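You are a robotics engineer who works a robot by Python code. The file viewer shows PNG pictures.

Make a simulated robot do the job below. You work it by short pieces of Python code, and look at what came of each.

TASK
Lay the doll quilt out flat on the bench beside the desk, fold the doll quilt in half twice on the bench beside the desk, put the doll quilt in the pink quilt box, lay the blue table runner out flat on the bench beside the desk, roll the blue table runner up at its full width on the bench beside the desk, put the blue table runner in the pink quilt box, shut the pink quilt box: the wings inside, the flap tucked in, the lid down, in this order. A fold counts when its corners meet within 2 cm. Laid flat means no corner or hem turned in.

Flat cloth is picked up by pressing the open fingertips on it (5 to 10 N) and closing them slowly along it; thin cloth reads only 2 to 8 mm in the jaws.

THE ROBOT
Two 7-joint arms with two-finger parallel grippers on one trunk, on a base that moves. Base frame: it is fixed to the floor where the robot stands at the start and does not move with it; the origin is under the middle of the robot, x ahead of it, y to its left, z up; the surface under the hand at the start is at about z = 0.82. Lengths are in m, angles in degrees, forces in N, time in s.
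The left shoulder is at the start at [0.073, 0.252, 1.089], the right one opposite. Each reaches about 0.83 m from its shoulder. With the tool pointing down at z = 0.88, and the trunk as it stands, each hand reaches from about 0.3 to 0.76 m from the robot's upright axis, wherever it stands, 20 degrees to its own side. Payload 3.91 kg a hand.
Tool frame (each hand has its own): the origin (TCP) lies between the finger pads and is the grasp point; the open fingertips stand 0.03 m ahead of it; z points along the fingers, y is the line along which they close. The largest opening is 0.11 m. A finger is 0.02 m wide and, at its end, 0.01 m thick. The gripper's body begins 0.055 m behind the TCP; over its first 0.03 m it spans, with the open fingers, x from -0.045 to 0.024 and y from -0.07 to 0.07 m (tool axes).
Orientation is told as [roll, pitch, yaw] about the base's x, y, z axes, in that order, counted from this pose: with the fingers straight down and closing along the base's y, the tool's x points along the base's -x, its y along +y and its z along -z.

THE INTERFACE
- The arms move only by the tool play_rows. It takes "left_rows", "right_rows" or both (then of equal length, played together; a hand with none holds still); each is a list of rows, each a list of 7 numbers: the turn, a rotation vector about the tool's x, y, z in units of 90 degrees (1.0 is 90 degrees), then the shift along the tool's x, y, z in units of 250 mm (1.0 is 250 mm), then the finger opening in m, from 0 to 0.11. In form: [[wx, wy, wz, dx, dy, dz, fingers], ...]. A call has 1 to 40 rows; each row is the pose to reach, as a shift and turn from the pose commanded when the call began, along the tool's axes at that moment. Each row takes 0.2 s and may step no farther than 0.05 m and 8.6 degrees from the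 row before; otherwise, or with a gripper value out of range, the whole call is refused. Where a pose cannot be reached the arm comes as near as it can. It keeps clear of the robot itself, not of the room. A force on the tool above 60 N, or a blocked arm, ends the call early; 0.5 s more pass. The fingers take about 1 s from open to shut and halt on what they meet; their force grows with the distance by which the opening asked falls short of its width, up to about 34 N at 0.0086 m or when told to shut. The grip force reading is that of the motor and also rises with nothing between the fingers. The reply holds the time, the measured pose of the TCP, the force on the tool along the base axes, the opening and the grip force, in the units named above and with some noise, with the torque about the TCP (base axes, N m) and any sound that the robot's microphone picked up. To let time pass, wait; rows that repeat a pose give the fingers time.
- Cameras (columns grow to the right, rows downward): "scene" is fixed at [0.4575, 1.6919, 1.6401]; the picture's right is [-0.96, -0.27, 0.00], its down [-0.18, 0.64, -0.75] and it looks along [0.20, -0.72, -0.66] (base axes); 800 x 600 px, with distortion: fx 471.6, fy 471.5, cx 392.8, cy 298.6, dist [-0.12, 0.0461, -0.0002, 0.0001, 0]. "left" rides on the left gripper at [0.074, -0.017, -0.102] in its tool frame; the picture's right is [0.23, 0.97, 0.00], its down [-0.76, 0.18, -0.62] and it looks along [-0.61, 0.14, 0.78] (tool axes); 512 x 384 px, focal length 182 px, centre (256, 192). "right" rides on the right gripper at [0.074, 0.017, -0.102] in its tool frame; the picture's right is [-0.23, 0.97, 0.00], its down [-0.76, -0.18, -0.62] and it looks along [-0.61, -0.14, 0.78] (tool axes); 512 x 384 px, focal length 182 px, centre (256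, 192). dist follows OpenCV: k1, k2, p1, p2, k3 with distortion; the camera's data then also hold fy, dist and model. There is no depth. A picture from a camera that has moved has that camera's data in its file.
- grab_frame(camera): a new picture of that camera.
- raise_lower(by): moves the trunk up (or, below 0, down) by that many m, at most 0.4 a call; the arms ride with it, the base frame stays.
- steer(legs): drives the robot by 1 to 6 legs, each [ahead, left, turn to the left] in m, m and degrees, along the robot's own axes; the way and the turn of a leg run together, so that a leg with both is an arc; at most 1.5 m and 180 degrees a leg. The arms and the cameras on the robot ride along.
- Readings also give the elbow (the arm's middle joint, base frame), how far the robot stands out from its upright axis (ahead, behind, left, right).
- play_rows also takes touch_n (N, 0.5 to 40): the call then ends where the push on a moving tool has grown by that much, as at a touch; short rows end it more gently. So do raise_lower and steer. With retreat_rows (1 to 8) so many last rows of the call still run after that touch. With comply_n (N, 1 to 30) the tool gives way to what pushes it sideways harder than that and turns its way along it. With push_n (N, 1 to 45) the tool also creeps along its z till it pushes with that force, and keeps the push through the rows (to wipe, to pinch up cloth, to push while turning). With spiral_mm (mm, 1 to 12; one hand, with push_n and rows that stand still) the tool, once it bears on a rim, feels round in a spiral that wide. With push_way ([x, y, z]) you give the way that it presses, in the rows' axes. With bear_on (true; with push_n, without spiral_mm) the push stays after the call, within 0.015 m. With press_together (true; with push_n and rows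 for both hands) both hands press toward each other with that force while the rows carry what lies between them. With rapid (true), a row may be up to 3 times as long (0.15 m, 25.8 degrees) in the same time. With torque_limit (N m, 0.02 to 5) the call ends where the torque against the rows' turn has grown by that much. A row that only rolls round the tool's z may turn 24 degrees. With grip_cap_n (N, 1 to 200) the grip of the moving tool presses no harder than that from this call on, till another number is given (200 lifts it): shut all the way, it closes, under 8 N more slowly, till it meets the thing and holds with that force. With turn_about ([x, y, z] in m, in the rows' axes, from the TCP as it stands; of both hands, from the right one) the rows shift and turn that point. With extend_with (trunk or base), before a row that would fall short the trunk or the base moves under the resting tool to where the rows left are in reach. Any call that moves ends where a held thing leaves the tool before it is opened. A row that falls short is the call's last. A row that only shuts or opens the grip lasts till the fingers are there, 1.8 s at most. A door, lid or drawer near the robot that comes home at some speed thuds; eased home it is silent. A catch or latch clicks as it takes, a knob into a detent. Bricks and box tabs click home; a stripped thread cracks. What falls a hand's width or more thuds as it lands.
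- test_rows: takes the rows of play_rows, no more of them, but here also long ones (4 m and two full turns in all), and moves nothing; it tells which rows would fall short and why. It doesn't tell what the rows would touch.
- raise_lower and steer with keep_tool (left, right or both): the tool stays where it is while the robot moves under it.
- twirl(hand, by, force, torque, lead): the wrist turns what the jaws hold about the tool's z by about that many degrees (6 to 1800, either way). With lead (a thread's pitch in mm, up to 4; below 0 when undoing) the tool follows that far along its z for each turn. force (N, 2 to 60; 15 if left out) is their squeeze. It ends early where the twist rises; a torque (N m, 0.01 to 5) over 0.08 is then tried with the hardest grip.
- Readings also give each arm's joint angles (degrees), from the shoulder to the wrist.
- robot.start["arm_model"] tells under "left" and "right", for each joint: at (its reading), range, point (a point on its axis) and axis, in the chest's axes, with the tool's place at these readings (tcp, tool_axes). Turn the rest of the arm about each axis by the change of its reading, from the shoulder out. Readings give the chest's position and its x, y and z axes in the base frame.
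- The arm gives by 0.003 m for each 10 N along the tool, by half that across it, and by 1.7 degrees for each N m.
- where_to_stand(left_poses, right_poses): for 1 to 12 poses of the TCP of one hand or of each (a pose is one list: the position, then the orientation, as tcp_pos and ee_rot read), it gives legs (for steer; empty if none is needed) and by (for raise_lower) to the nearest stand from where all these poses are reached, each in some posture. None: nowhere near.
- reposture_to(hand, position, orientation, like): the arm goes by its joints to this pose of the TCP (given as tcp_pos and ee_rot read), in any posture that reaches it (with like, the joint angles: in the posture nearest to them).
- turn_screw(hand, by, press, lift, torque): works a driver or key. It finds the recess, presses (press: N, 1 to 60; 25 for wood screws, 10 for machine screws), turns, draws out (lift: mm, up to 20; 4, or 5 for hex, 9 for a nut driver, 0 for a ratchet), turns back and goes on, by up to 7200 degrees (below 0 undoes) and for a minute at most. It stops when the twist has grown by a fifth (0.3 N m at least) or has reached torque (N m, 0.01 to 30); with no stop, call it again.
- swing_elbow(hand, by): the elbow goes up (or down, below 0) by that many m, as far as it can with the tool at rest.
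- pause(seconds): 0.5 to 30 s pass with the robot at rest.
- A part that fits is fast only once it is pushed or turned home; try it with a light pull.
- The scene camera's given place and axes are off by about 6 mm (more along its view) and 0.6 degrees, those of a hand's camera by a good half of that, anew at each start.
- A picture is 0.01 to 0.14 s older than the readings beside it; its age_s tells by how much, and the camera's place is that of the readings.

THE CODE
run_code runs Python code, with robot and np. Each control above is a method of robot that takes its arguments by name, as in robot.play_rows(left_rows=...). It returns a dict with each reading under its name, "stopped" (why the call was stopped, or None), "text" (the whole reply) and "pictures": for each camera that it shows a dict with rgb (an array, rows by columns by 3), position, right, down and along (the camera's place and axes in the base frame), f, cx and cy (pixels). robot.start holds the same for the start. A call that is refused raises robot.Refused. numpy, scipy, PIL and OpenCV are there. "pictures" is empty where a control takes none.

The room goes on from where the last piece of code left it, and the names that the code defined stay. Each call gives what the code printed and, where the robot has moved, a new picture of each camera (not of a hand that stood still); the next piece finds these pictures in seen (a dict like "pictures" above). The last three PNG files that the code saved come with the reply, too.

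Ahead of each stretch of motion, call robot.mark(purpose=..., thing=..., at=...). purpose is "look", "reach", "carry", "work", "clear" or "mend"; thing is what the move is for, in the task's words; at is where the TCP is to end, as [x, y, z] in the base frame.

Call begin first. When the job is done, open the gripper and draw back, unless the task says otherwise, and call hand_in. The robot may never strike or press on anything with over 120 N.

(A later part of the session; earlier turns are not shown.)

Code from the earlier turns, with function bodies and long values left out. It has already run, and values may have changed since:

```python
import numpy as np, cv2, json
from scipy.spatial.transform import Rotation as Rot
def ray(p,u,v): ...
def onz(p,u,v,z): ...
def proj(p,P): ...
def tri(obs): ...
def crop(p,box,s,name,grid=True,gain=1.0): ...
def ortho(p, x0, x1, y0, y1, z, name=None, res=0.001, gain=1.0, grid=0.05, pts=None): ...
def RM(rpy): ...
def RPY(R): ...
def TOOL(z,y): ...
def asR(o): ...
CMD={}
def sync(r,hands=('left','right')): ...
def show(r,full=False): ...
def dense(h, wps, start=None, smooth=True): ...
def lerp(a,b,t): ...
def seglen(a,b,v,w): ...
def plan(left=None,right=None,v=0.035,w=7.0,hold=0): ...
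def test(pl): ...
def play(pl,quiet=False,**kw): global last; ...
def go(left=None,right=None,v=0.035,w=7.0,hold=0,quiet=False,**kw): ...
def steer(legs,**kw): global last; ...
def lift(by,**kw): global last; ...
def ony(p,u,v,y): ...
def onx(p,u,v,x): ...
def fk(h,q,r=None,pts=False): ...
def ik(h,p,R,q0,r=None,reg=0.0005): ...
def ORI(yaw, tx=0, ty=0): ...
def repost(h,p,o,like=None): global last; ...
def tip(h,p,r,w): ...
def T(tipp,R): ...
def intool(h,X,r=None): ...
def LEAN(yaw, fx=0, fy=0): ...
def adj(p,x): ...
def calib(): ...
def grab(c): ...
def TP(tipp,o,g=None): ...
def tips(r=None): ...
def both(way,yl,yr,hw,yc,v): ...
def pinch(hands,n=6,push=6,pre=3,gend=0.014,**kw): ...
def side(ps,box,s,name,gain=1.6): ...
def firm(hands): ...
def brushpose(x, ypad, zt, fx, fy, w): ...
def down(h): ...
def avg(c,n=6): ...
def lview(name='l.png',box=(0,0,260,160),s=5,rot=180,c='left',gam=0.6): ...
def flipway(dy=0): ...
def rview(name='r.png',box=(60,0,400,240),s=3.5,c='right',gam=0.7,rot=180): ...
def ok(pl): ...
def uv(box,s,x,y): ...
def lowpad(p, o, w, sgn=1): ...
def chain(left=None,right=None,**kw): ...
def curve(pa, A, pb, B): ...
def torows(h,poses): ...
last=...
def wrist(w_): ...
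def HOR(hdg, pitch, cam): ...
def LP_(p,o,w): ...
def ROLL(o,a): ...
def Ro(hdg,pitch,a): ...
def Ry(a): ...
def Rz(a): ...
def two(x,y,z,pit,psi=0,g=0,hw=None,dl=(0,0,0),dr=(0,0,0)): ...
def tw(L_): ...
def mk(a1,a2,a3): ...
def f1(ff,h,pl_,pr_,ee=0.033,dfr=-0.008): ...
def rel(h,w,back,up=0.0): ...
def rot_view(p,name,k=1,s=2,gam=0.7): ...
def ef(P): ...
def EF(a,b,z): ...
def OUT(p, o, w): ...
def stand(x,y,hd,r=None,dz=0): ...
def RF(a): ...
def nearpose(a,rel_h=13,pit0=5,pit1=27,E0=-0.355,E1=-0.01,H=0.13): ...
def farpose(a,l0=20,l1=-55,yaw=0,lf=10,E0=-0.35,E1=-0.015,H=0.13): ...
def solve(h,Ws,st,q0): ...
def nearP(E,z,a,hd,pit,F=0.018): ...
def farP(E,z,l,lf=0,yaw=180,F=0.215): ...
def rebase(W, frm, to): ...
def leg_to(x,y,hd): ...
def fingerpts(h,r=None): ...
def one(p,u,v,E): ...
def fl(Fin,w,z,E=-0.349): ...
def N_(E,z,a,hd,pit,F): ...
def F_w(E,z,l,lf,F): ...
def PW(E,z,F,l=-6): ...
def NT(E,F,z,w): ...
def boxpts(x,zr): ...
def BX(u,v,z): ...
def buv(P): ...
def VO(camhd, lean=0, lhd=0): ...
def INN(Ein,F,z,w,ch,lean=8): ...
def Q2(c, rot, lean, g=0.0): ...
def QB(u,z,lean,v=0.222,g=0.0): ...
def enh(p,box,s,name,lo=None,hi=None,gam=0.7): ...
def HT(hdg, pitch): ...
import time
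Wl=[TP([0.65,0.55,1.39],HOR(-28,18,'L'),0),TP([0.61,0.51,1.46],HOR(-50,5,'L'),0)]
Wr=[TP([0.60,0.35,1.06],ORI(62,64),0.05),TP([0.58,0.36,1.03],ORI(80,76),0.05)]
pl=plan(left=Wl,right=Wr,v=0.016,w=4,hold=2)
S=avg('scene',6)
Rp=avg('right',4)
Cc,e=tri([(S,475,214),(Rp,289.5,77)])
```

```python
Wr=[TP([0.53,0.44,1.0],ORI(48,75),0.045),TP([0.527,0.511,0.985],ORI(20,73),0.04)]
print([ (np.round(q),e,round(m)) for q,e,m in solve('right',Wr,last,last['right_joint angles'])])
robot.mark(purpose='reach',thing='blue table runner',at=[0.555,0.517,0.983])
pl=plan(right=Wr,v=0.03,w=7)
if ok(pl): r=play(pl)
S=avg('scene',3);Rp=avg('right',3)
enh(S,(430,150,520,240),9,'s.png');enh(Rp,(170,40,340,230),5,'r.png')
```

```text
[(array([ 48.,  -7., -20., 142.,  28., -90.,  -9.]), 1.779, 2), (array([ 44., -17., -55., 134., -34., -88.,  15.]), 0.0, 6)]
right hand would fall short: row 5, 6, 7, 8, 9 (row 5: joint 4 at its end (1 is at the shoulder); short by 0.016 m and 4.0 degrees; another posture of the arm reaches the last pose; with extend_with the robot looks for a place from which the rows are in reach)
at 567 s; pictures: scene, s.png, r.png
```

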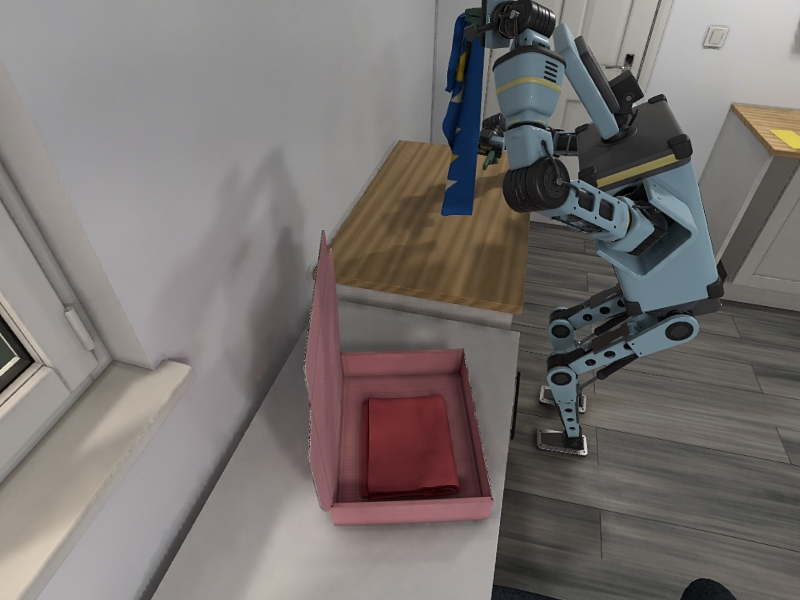

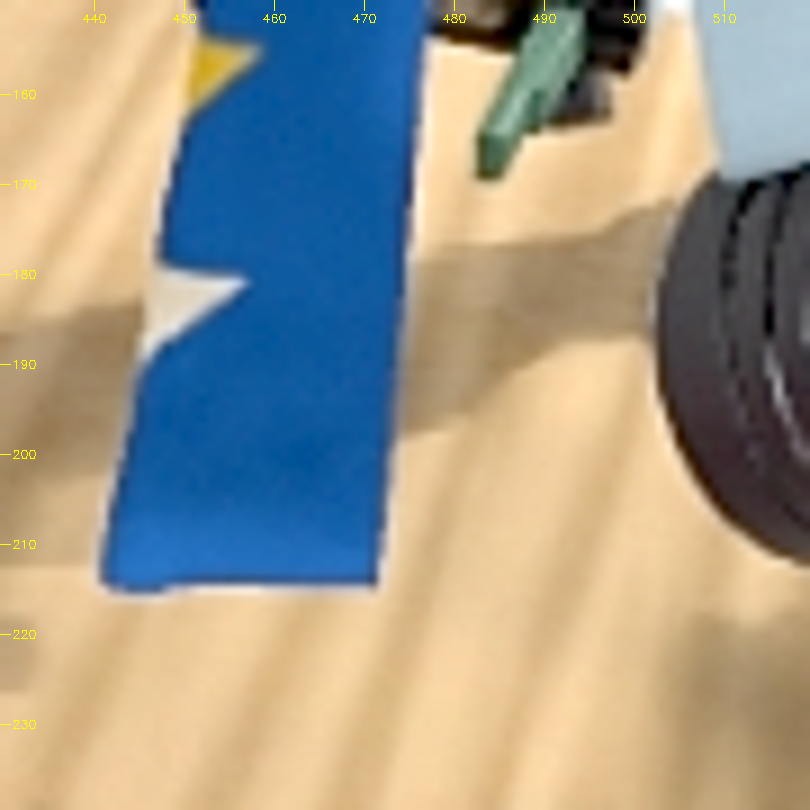

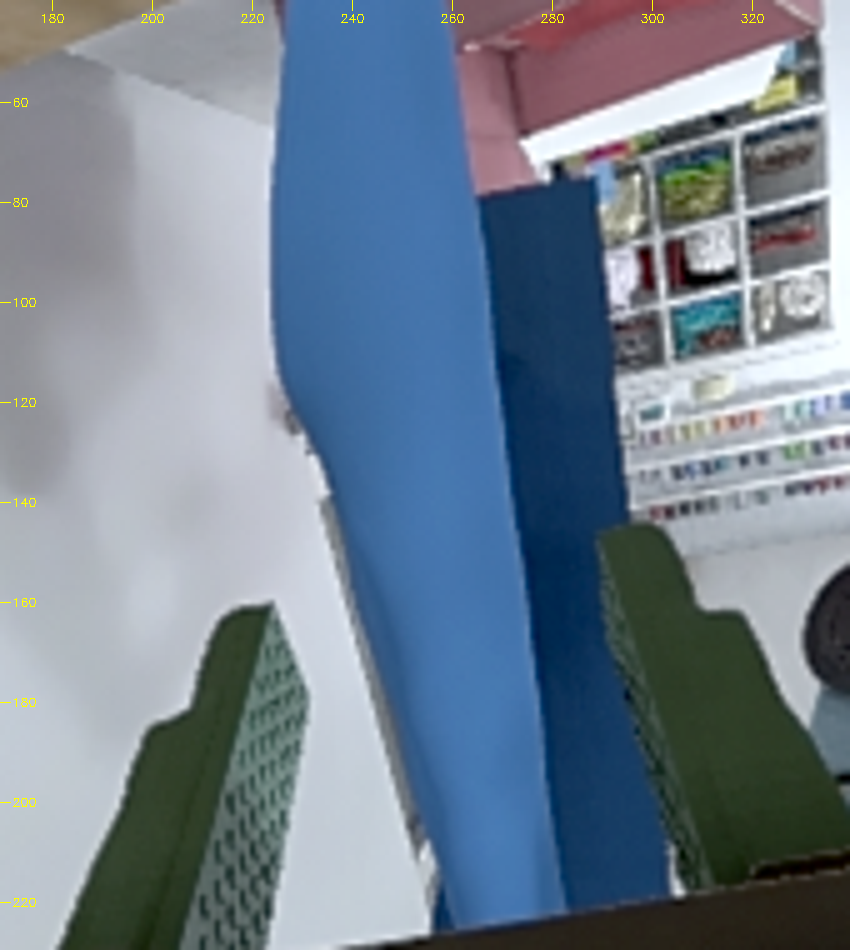

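```python
Wl=[TP([0.675,0.51,1.46],HOR(-40,5,'L'),0),TP([0.74,0.51,1.46],HOR(-30,5,'L'),0)]
Wr=[TP([0.60,0.41,1.005],ORI(58,74),0.045),TP([0.648,0.476,0.988],ORI(35,73),0.04)]
print([ (np.round(q),e,round(m)) for q,e,m in solve('right',Wr,last,last['right_joint angles'])])
robot.mark(purpose='reach',thing='blue table runner',at=[0.68,0.50,0.983])
pl=plan(left=Wl,right=Wr,v=0.0145,w=4.2);print(len(pl['left']))
if ok(pl):
    r=play(pl);time.sleep(3)
S=avg('scene',3);Rp=avg('right',3)
enh(S,(400,150,490,240),9,'s.png');enh(Rp,(170,40,340,230),5,'r.png')
```

```text
[(array([ 72.,  35., -36., 129.,  56., -54.,  10.]), 0.0, 15), (array([ 72.,  12., -45., 123.,  13., -72.,  29.]), 0.0, 21)]
12
every row is in reach
t 570.0 stopped: None
  left [0.7164, 0.5239, 1.4613] [84.6, -0.1, -119.9] F [0.2, -0.4, -1.0] w 0.0024 gf 34.0 q [151.3, 22.7, -62.0, 70.0, 70.2, -58.1, -62.9]
  right [0.6246, 0.4594, 0.9962] [0.7, -72.8, 34.2] F [0.0, 0.1, -0.4] w 0.0404 gf 0.0 q [82.1, 19.9, -55.7, 123.4, 14.1, -69.1, 43.6]
  | left joints allow a turn about the tool's z of: [110.0, -260.0]
  | right joints allow a turn about the tool's z of: [110.0, -330.0]
  | stops so far: 1
at 573 s; pictures: scene, right, left, s.png, r.png
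```

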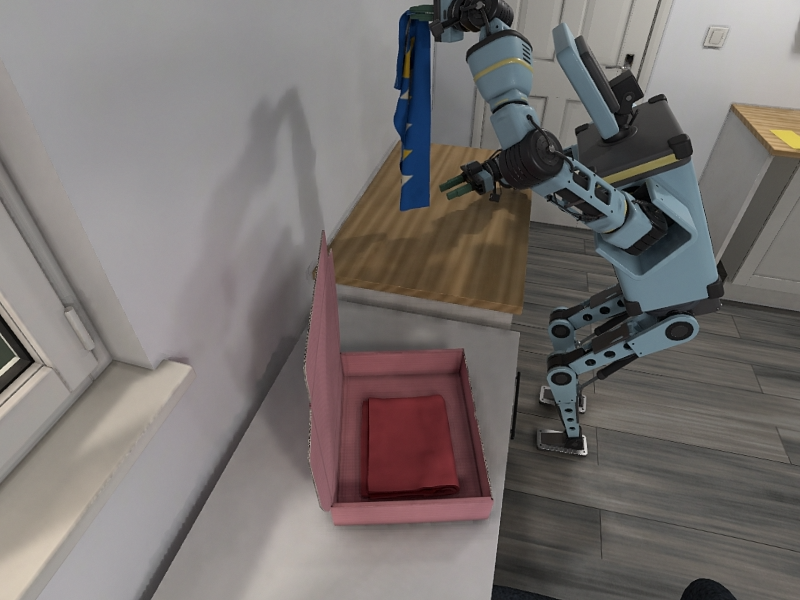

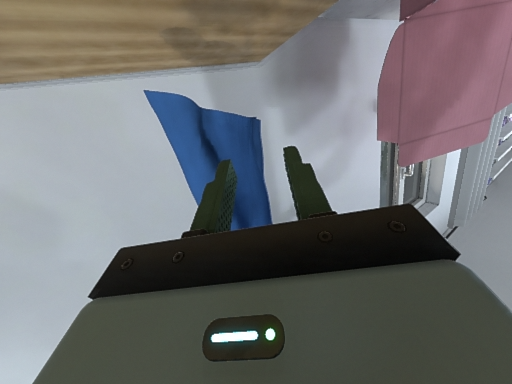

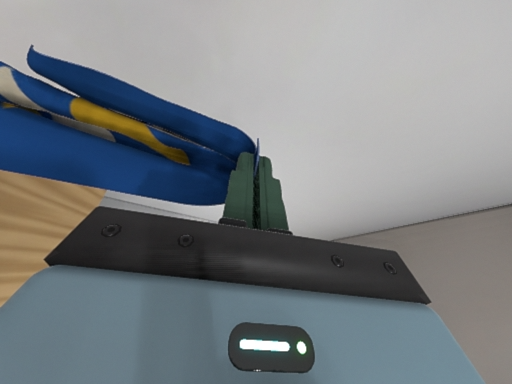

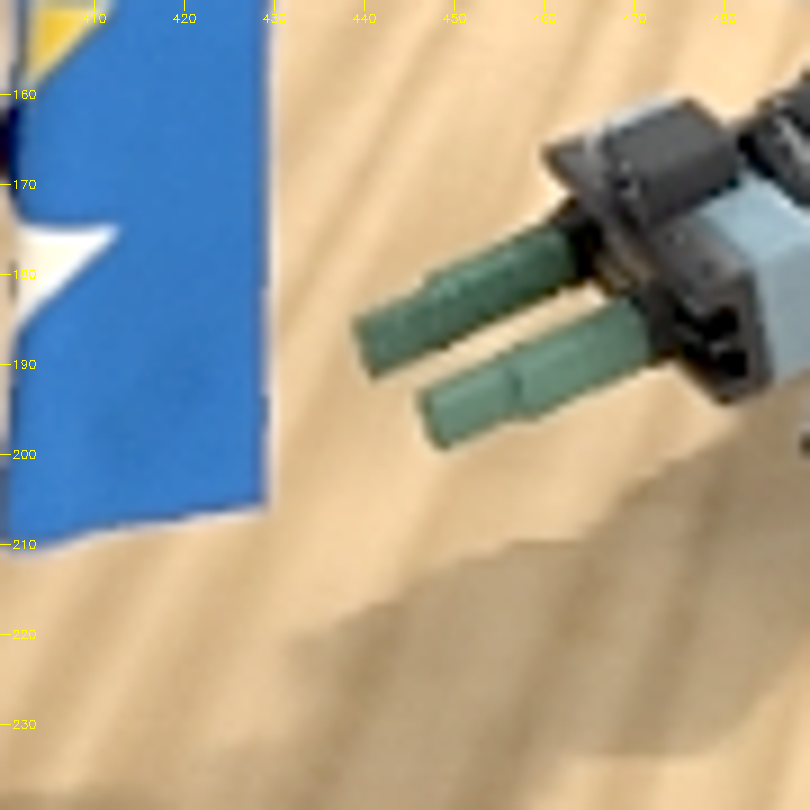

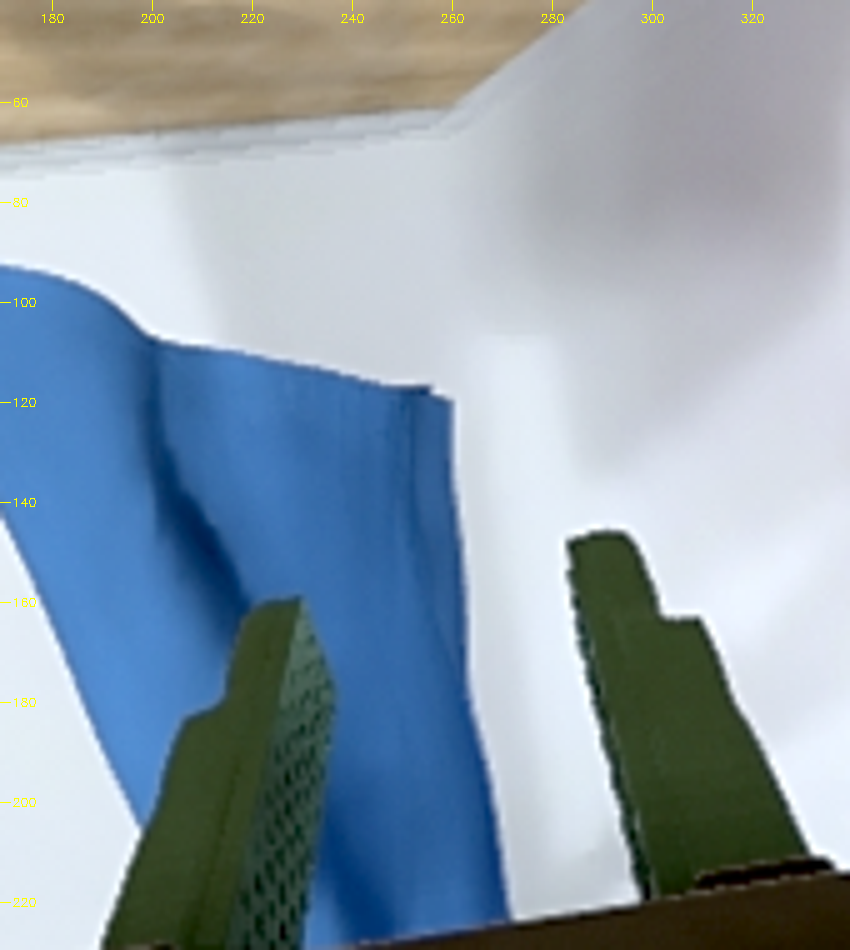

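```python
S=grab('scene');Rp=grab('right');Rp2=grab('right')
print(np.abs(Rp['rgb'].astype(int)-Rp2['rgb']).max())
for b in [(255,117),(260,119)]:
    print(tri([(S,429,206),(Rp,*b)]),tri([(S,402,211),(Rp,*b)]))
print(tri([(S,415,208),(Rp,258,118)]))
print(proj(S,tips()['right']),tips())
enh(Rp,(225,95,295,165),12,'r.png')
```

```text
8
(array([0.6825, 0.5043, 0.9531]), [0.0019, 0.0019]) (array([0.7521, 0.5464, 0.9504]), [0.0013, 0.0013])
(array([0.6816, 0.509 , 0.9559]), [0.0018, 0.0018]) (array([0.7505, 0.5528, 0.9544]), [0.0012, 0.0012])
(array([0.7181, 0.5291, 0.9543]), [0.0025, 0.0025])
[[443.3884 193.0656]] {'left': array([0.7423, 0.509 , 1.4585]), 'right': array([0.6481, 0.4758, 0.9873])}
at 573 s; pictures: r.png
```

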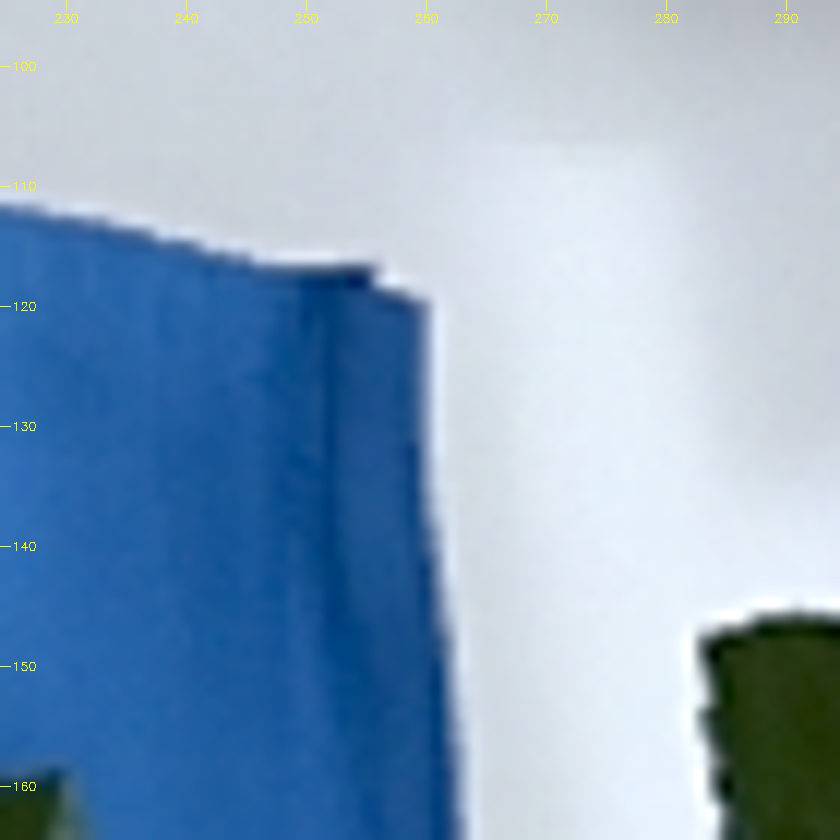

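```python
oR=ORI(34,74)
pl=plan(right=[TP([0.674,0.499,0.975],oR,0.04),TP([0.701,0.518,0.968],oR,0.038)],v=0.015)
p,R_,g=pl['right'][-1];pl['right']+=[(p,R_,x) for x in(0.026,0.014,0.004,0,0)]
if ok(pl): r=play(pl,grip_cap_n=30)
S=avg('scene',3);Rp=avg('right',3)
enh(S,(390,150,480,240),9,'s.png');enh(Rp,(170,40,340,230),5,'r.png')
```

```text
every row is in reach
t 576.7 stopped: None
  left [0.7158, 0.5238, 1.463] [84.6, -0.1, -119.9] F [0.1, 0.6, -1.3] w 0.0024 gf 33.9 q [151.4, 22.7, -61.9, 70.0, 70.3, -58.2, -63.0]
  right [0.6755, 0.5019, 0.9759] [0.6, -74.0, 33.5] F [0.3, 0.2, -0.7] w 0.0019 gf 33.3 q [83.6, 13.0, -58.1, 108.3, 9.9, -60.4, 43.2]
  | right joints allow a turn about the tool's z of: [100.0, -330.0]
  | stops so far: 1
at 577 s; pictures: scene, right, s.png, r.png
```

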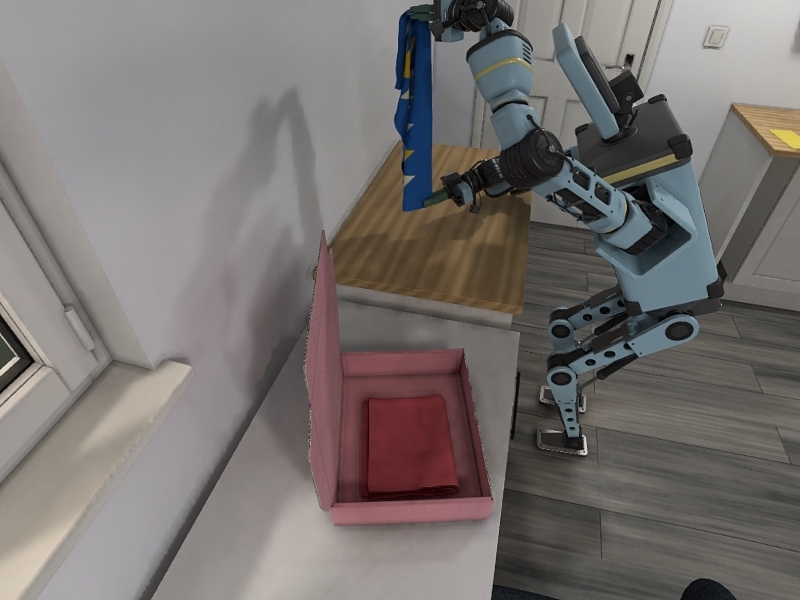

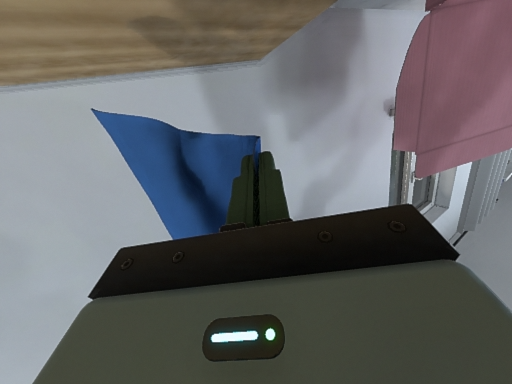

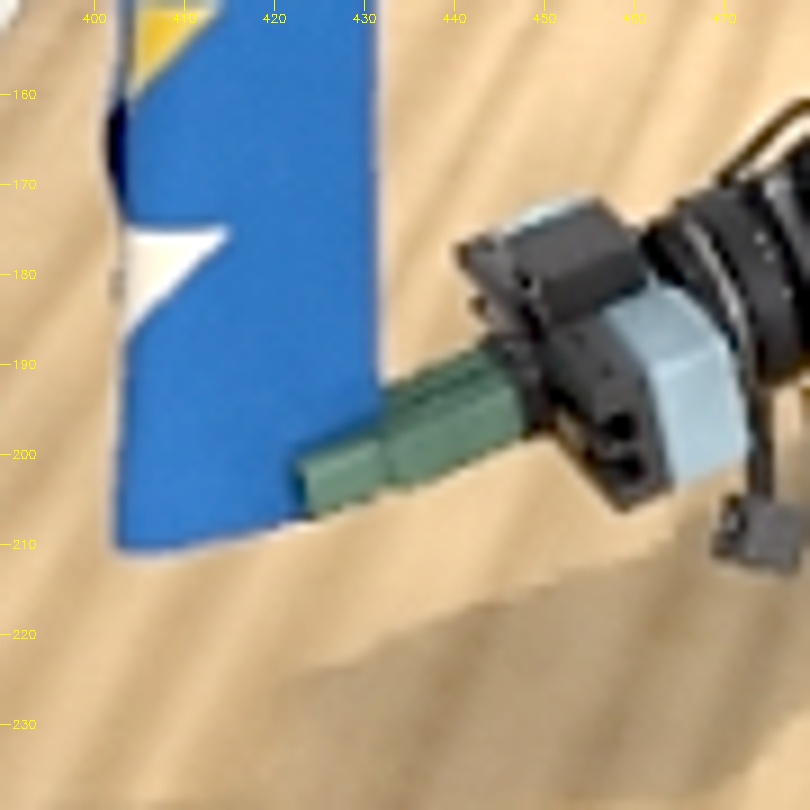

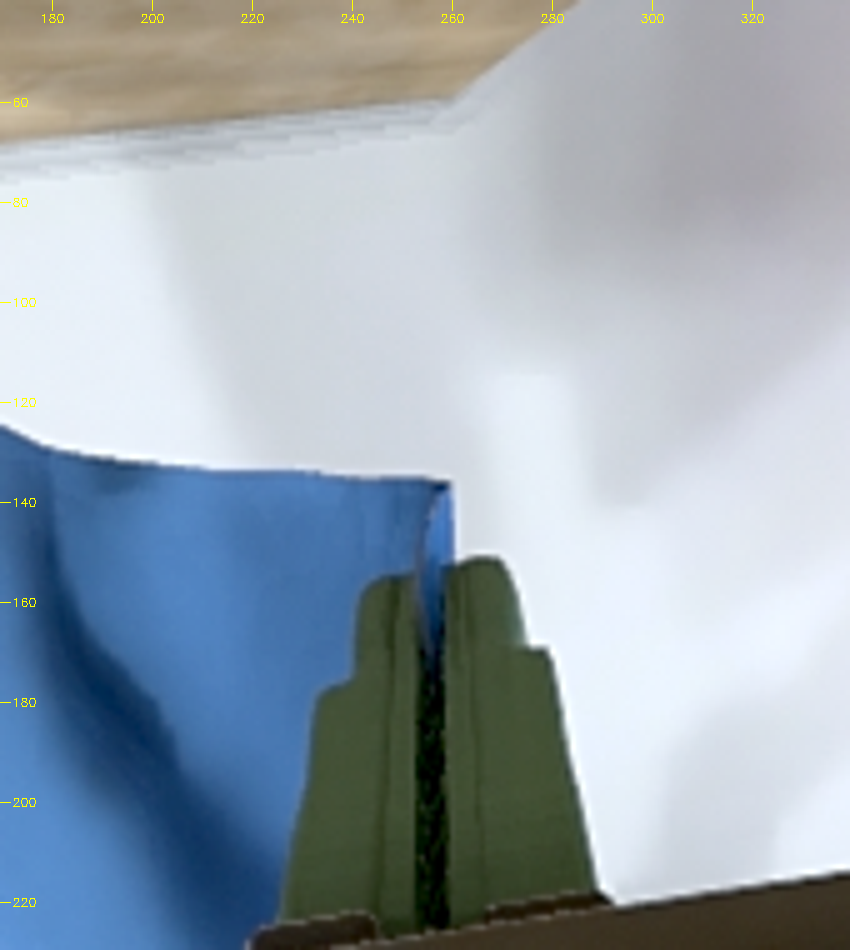

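```python
a0,b0=CMD['left'],CMD['right']
aE=TP([0.60,0.676,1.075],VO(90,30,0),0);bE=TP([0.60,0.20,1.075],VO(-90,30,0),0)
Wl=[];Wr=[]
for t in np.linspace(0,1,7)[1:]:
    th=np.radians(90*(1-t));c=np.array([0.7215,0.5135,1.213])*(1-t)+np.array([0.60,0.438,1.075])*t+[0,0,0.035*np.sin(np.pi*t)]
    d=np.array([0.083*(1-t),np.cos(th),np.sin(th)]);d/=np.linalg.norm(d);hl=0.238
    Wl.append(TP(c+d*hl,lerp(a0,aE,t)[1],0));Wr.append(TP(c-d*hl,lerp(b0,bE,t)[1],0))
print([round(m) for q,e,m in solve('left',Wl,last,last['left_joint angles'])],[round(m) for q,e,m in solve('right',Wr,last,last['right_joint angles'])])
robot.mark(purpose='carry',thing='blue table runner',at=[0.585,0.676,1.10])
pl=plan(left=Wl,right=Wr,v=0.03,w=7,hold=1);print(len(pl['left']))
if ok(pl):
    r=play(pl);time.sleep(2)
S=avg('scene',3);Lp=avg('left',3);Rp=avg('right',3)
enh(S,(380,90,540,290),5,'s.png')
```

```text
[16, 15, 16, 20, 19, 18] [27, 22, 21, 22, 16, 6]
21
every row is in reach
t 581.2 stopped: None
  left [0.5867, 0.6754, 1.1029] [30.0, 0.0, -90.2] F [0.0, -0.3, -0.6] w 0.0024 gf 34.3 q [138.3, 53.5, -75.9, 119.5, 85.5, -97.1, -25.2]
  right [0.5856, 0.1994, 1.0996] [-30.1, -0.3, 89.9] F [0.2, 0.3, 0.0] w 0.0019 gf 33.1 q [126.2, 50.6, -61.1, 119.7, 81.0, -105.3, -25.8]
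  | left joints allow a turn about the tool's z of: [140.0, -200.0]
  | right joints allow a turn about the tool's z of: [200.0, -140.0]
  | stops so far: 1
at 584 s; pictures: scene, right, left, s.png
```

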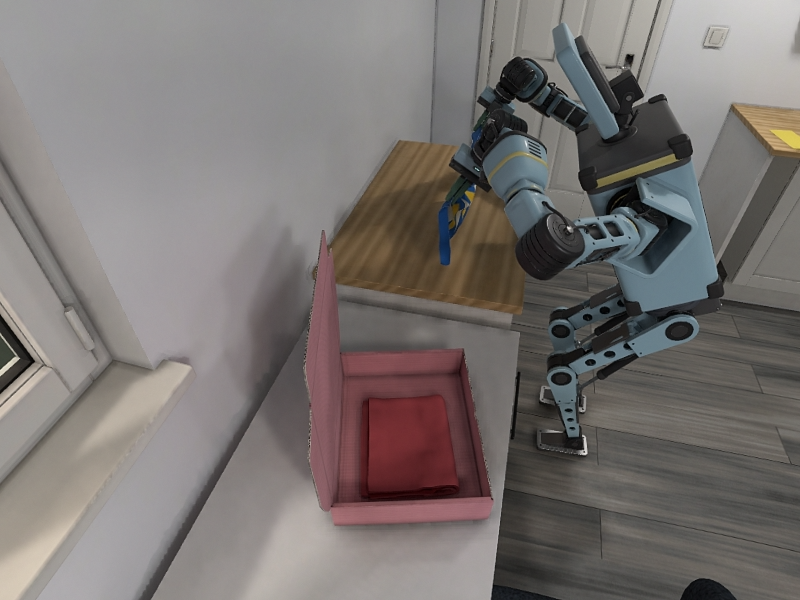

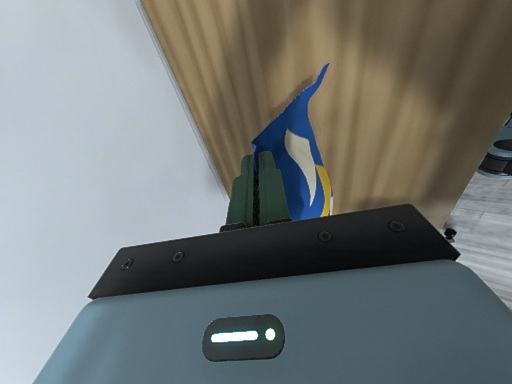

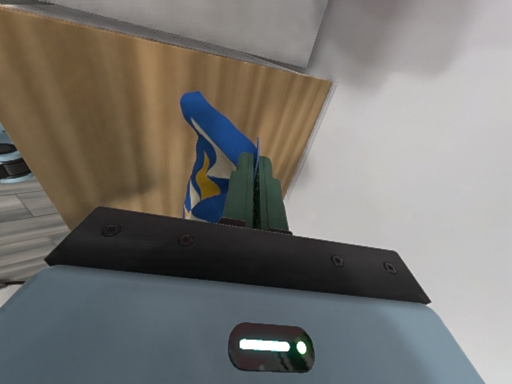

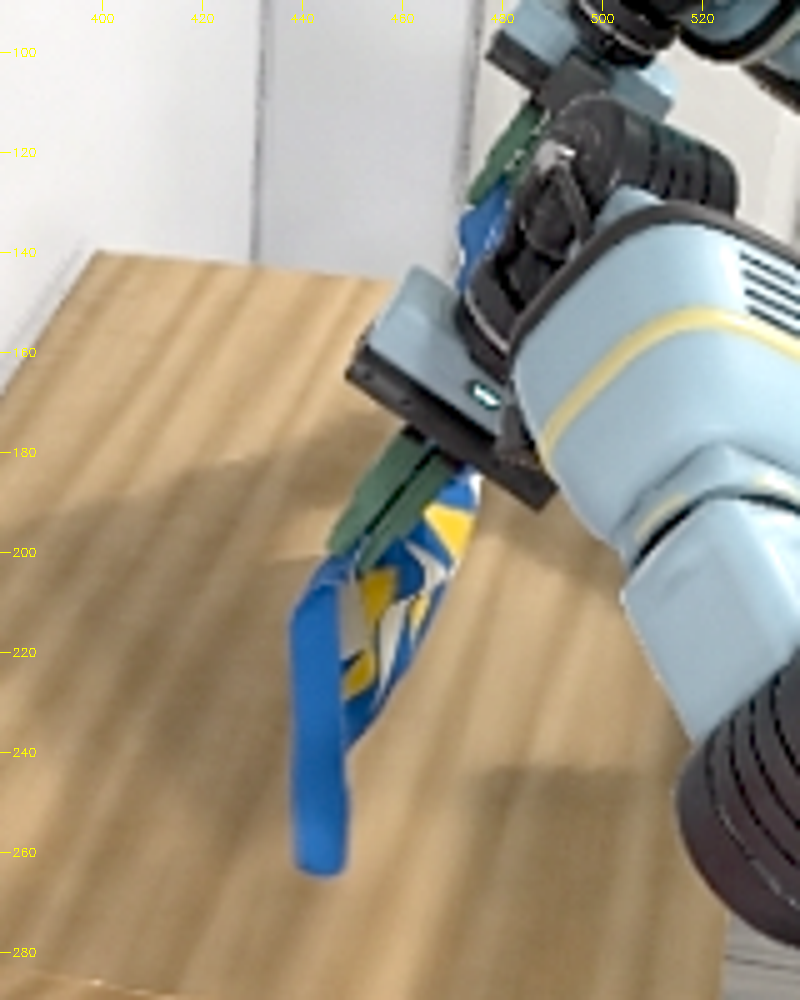

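```python
enh(Lp,(150,70,300,230),6,'l.png');enh(Rp,(230,50,360,230),6,'r.png')
print(tri([(S,441,264),(Lp,198,92)]),tri([(S,448,264),(Lp,182,100)]))
```

```text
(array([0.6089, 0.68  , 0.8875]), [0.0008, 0.0008]) (array([0.5903, 0.6645, 0.8791]), [0.0028, 0.0028])
at 584 s; pictures: l.png, r.png
```

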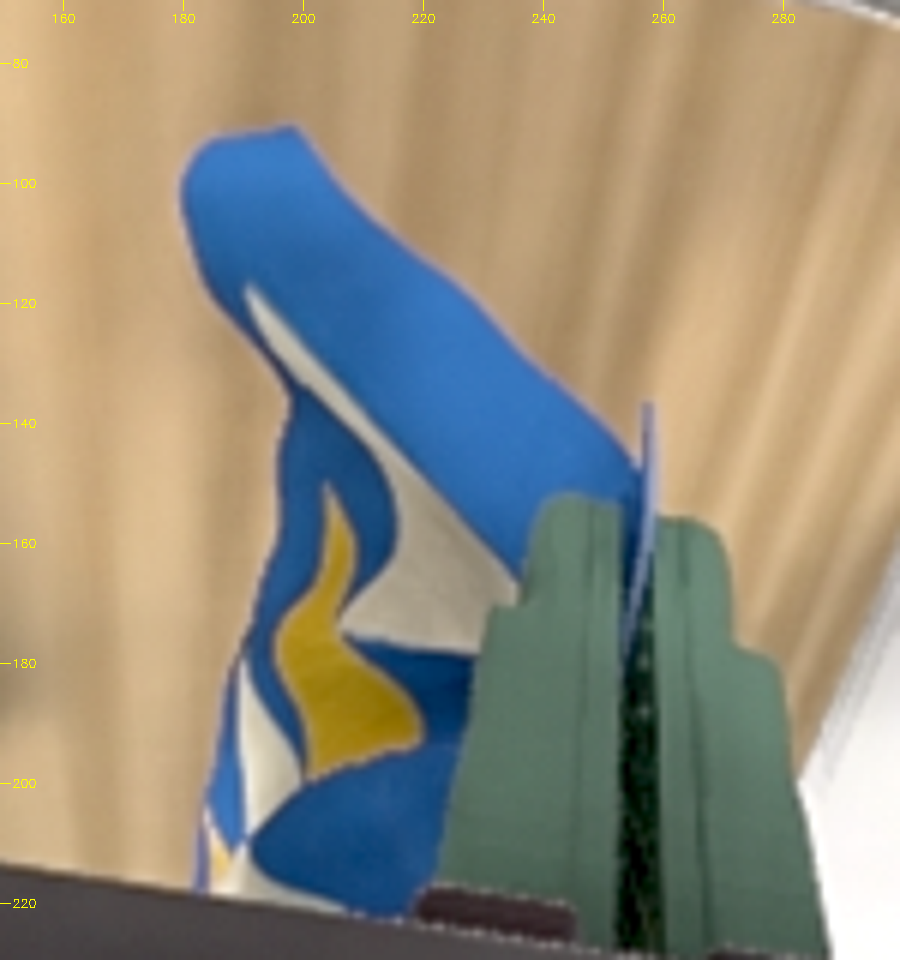

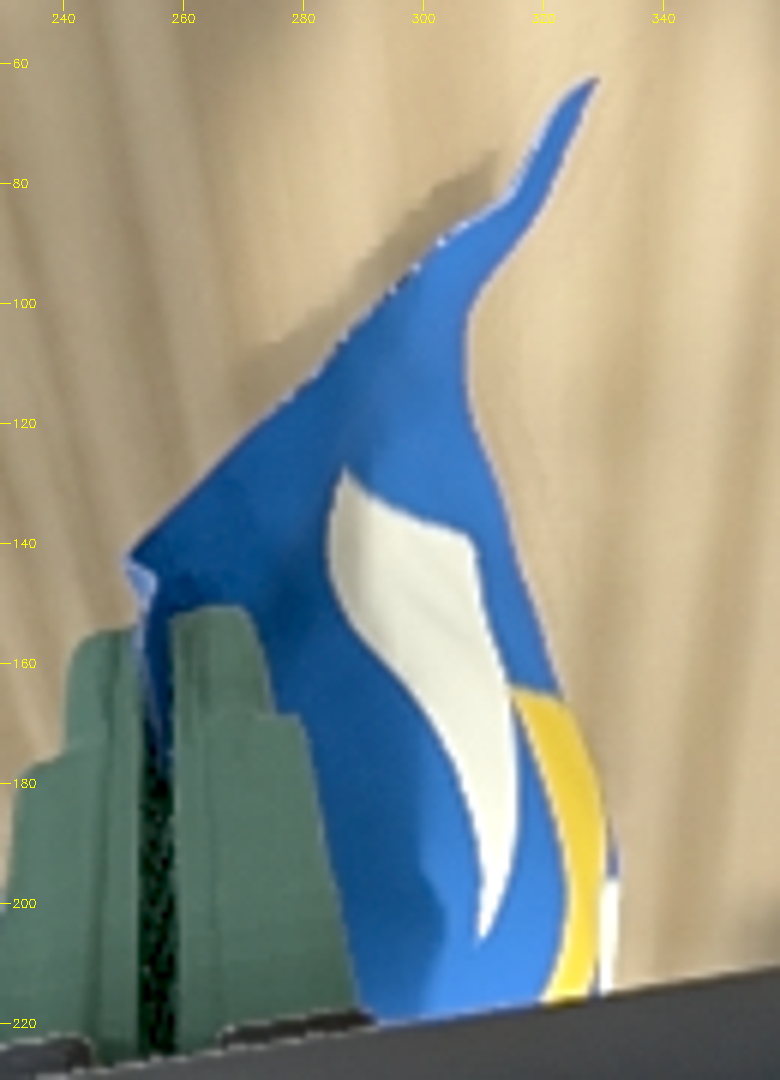

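```python
robot.mark(purpose='carry',thing='blue table runner',at=[0.346,0.247,1.10])
r=steer([leg_to(-0.15,0.01,0)])
time.sleep(2)
S=avg('scene',3);Lp=avg('left',3);Rp=avg('right',3);print(tips())
enh(S,(440,80,600,260),5,'s.png')
```

```text
t 588.8 stopped: None
  left [0.3458, 0.2461, 1.101] [30.0, 0.0, -90.2] F [-0.4, -0.9, 0.8] w 0.0024 gf 34.5 q [138.4, 53.4, -75.8, 119.5, 85.5, -97.1, -25.2]
  right [0.3443, -0.2285, 1.0999] [-30.1, -0.3, 89.9] F [0.5, -1.0, -0.7] w 0.0019 gf 33.6 q [126.2, 50.5, -61.1, 119.7, 81.0, -105.3, -25.7]
  | stops so far: 1
[-0.1518, 0.0105, -0.1] [0.521, 0.307, 0.572, 0.566]
{'left': array([0.3608, 0.246 , 1.075 ]), 'right': array([ 0.3593, -0.2284,  1.0739])}
at 591 s; pictures: scene, right, left, s.png
```

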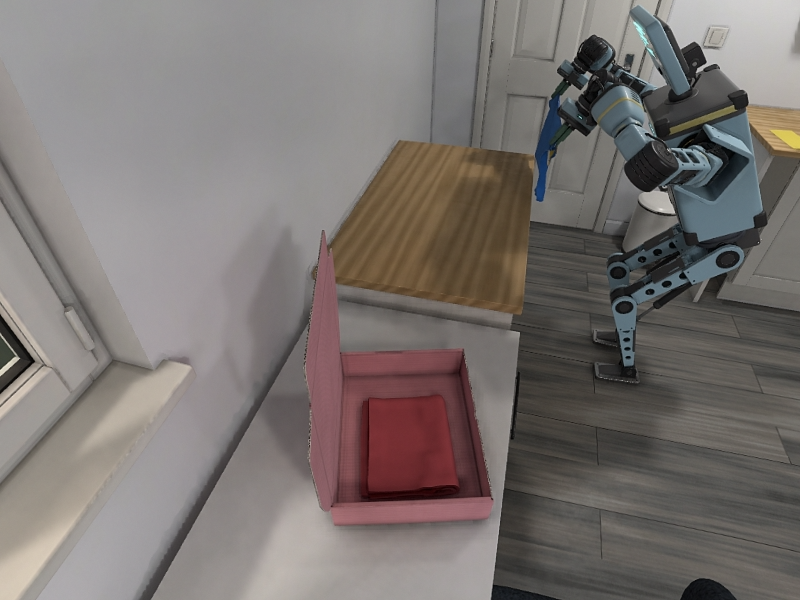

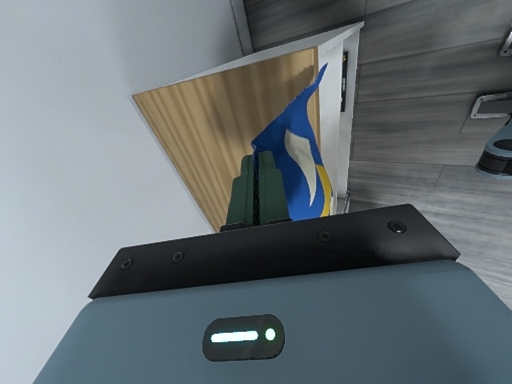

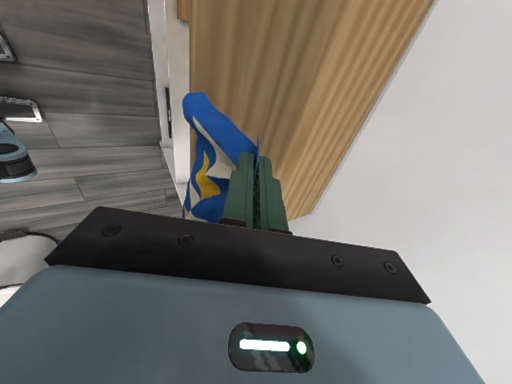

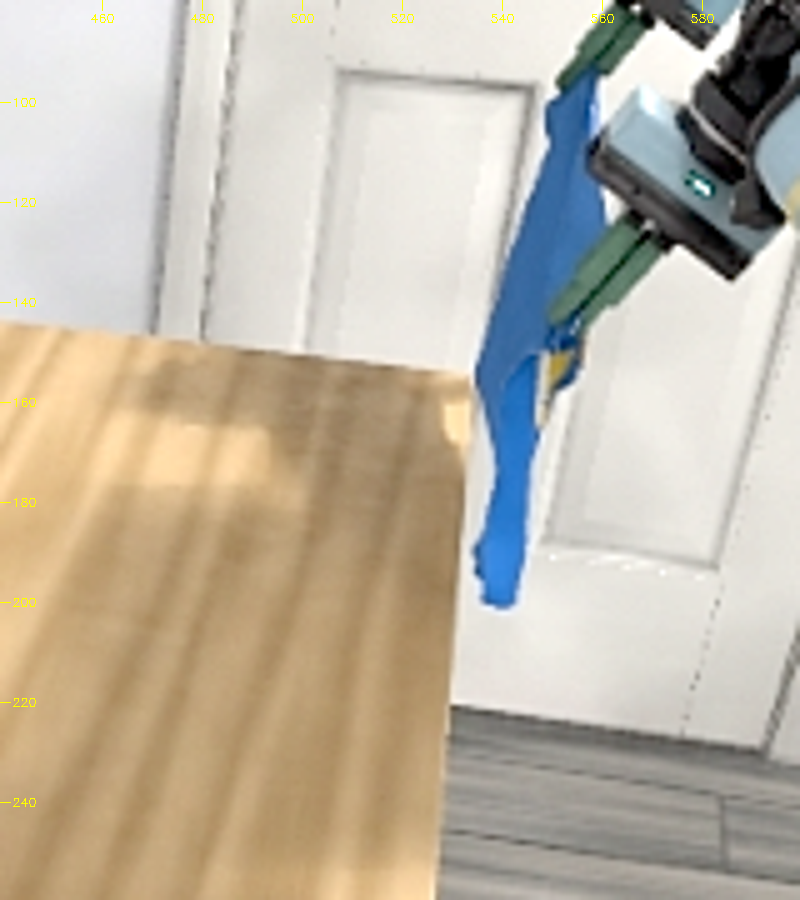

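```python
print('bin',onz(S,645,250,0),onz(S,657,205,0.35))
def RN(x,z,lean=30,yl=0.262,yr=-0.232,g=0.0): return (TP([x,yl,z],VO(90,lean,0),g),TP([x,yr,z],VO(-90,lean,0),g))
robot.mark(purpose='work',thing='blue table runner',at=[0.58,0.262,0.86])
pl=plan(**tw([RN(0.355,1.0,28,0.256,-0.231),RN(0.365,0.90,25)]),v=0.025,hold=2)
if ok(pl): r=play(pl)
S=avg('scene',3);Lp=avg('left',3);Rp=avg('right',3);print(tips())
enh(S,(490,100,600,260),6,'s.png');enh(Lp,(150,70,300,230),5,'l.png');enh(Rp,(230,50,360,230),5,'r.png')
```

```text
bin [-0.4171 -0.9864  0.    ] [-0.3627 -0.9136  0.35  ]
every row is in reach
t 593.4 stopped: None
  left [0.3528, 0.262, 0.9277] [24.8, -0.1, -90.1] F [-0.6, -0.6, -0.3] w 0.0024 gf 34.0 q [119.4, 59.0, -85.4, 125.0, 68.6, -83.1, -23.2]
  right [0.3524, -0.2329, 0.9278] [-24.9, 0.2, 90.2] F [0.2, 0.5, 0.2] w 0.0019 gf 33.4 q [108.9, 55.6, -73.2, 124.9, 65.3, -89.6, -24.1]
  | left joints allow a turn about the tool's z of: [150.0, -200.0]
  | right joints allow a turn about the tool's z of: [210.0, -150.0]
  | stops so far: 1
{'left': array([0.3654, 0.2619, 0.9005]), 'right': array([ 0.365 , -0.233 ,  0.9006])}
at 596 s; pictures: scene, right, left, s.png, l.png, r.png
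```

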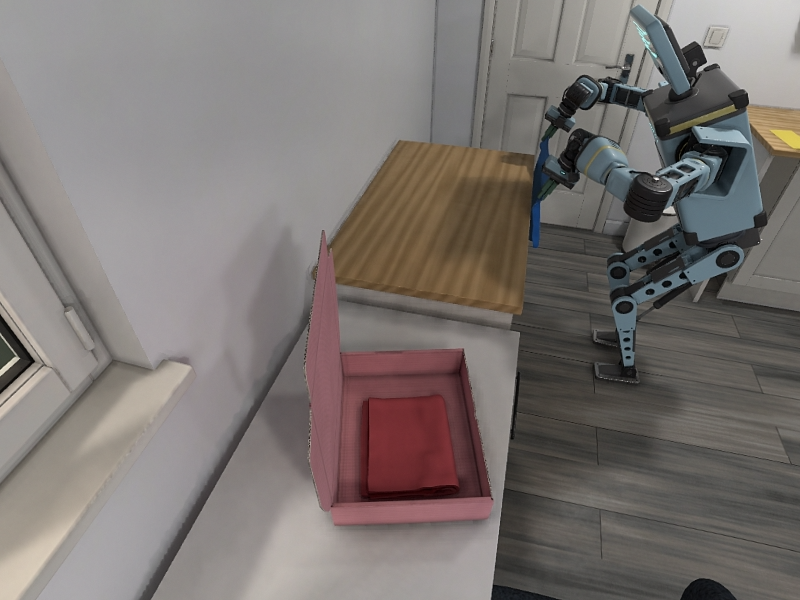

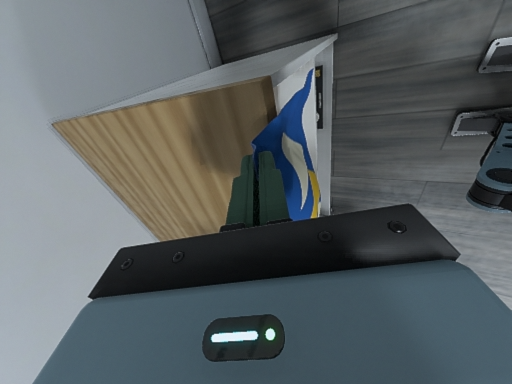

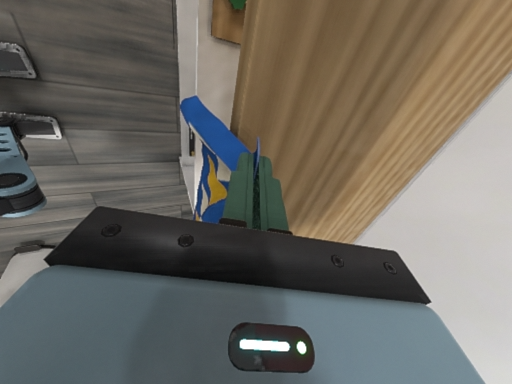

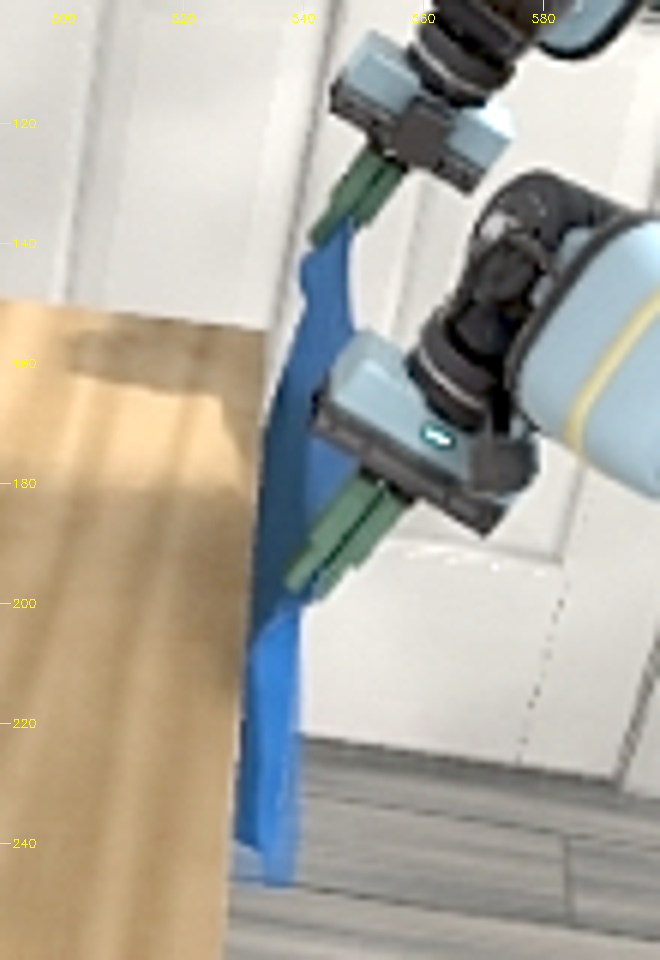

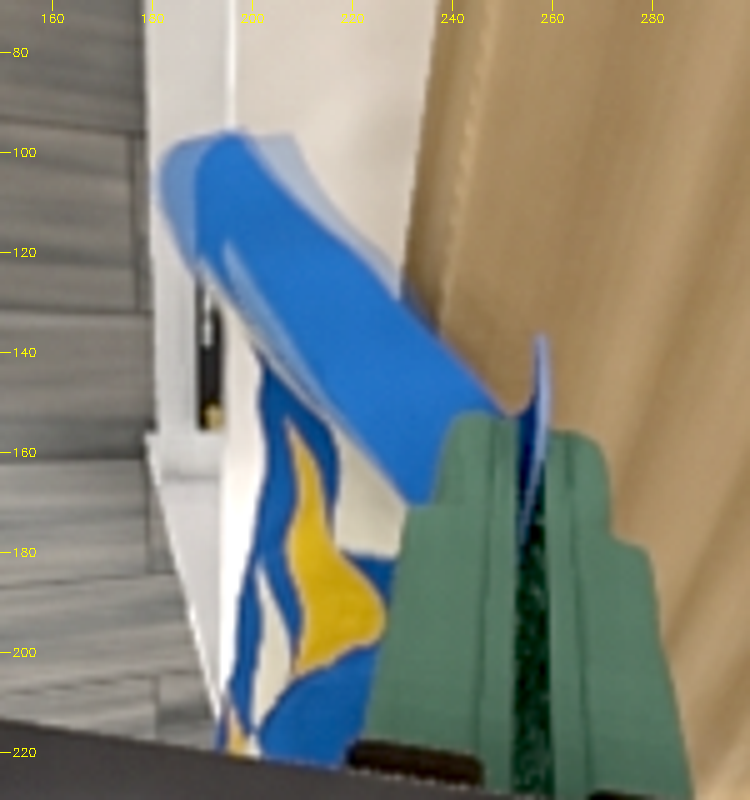

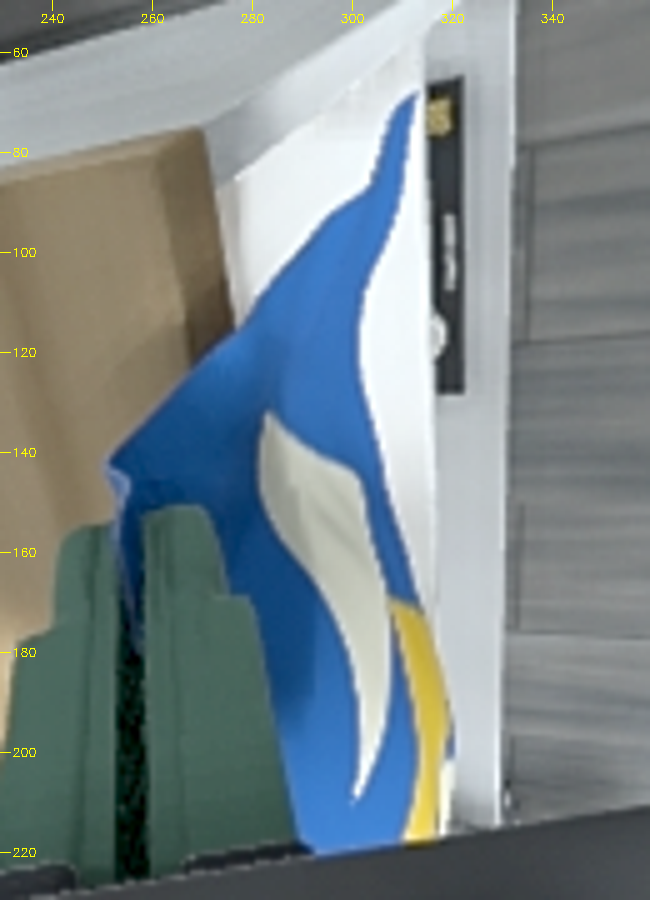

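```python
def RN(x,z,lean=30,yl=0.268,yr=-0.236,g=0.0,out=18):
    oL=Rot.from_rotvec([0,-lean,0],degrees=True).as_matrix()@VO(90,out,90);oR=Rot.from_rotvec([0,-lean,0],degrees=True).as_matrix()@VO(-90,out*0.8,-90)
    return (TP([x,yl,z],oL,g),TP([x,yr,z],oR,g))
print(np.round(RN(0,0)[0][1],2))
pl=plan(**tw([RN(0.372,0.865,22)]),v=0.012,w=4,hold=2)
if ok(pl): r=play(pl)
S=avg('scene',3);Lp=grab('left');Rp=grab('right');print(tips())
enh(S,(490,100,600,260),6,'s.png');enh(Lp,(150,70,300,230),5,'l.png');enh(Rp,(230,50,360,230),5,'r.png')
```

```text
[[-0.15  0.87  0.48]
 [ 0.95  0.    0.31]
 [ 0.27  0.5  -0.82]]
every row is in reach
t 597.6 stopped: None
  left [0.3617, 0.2586, 0.8919] [23.3, 16.8, -83.0] F [0.3, -0.8, -0.5] w 0.0024 gf 34.2 q [120.0, 46.9, -93.6, 119.1, 61.5, -97.9, -15.0]
  right [0.3604, -0.2296, 0.8926] [-22.6, 13.4, 84.4] F [0.6, 0.7, -0.1] w 0.0019 gf 33.6 q [109.2, 46.2, -80.2, 119.4, 58.1, -101.9, -18.8]
  | left joints allow a turn about the tool's z of: [160.0, -200.0]
  | right joints allow a turn about the tool's z of: [200.0, -160.0]
  | stops so far: 1
{'left': array([0.3725, 0.268 , 0.8655]), 'right': array([ 0.3712, -0.2371,  0.8657])}
at 598 s; pictures: scene, right, left, s.png, l.png, r.png
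```

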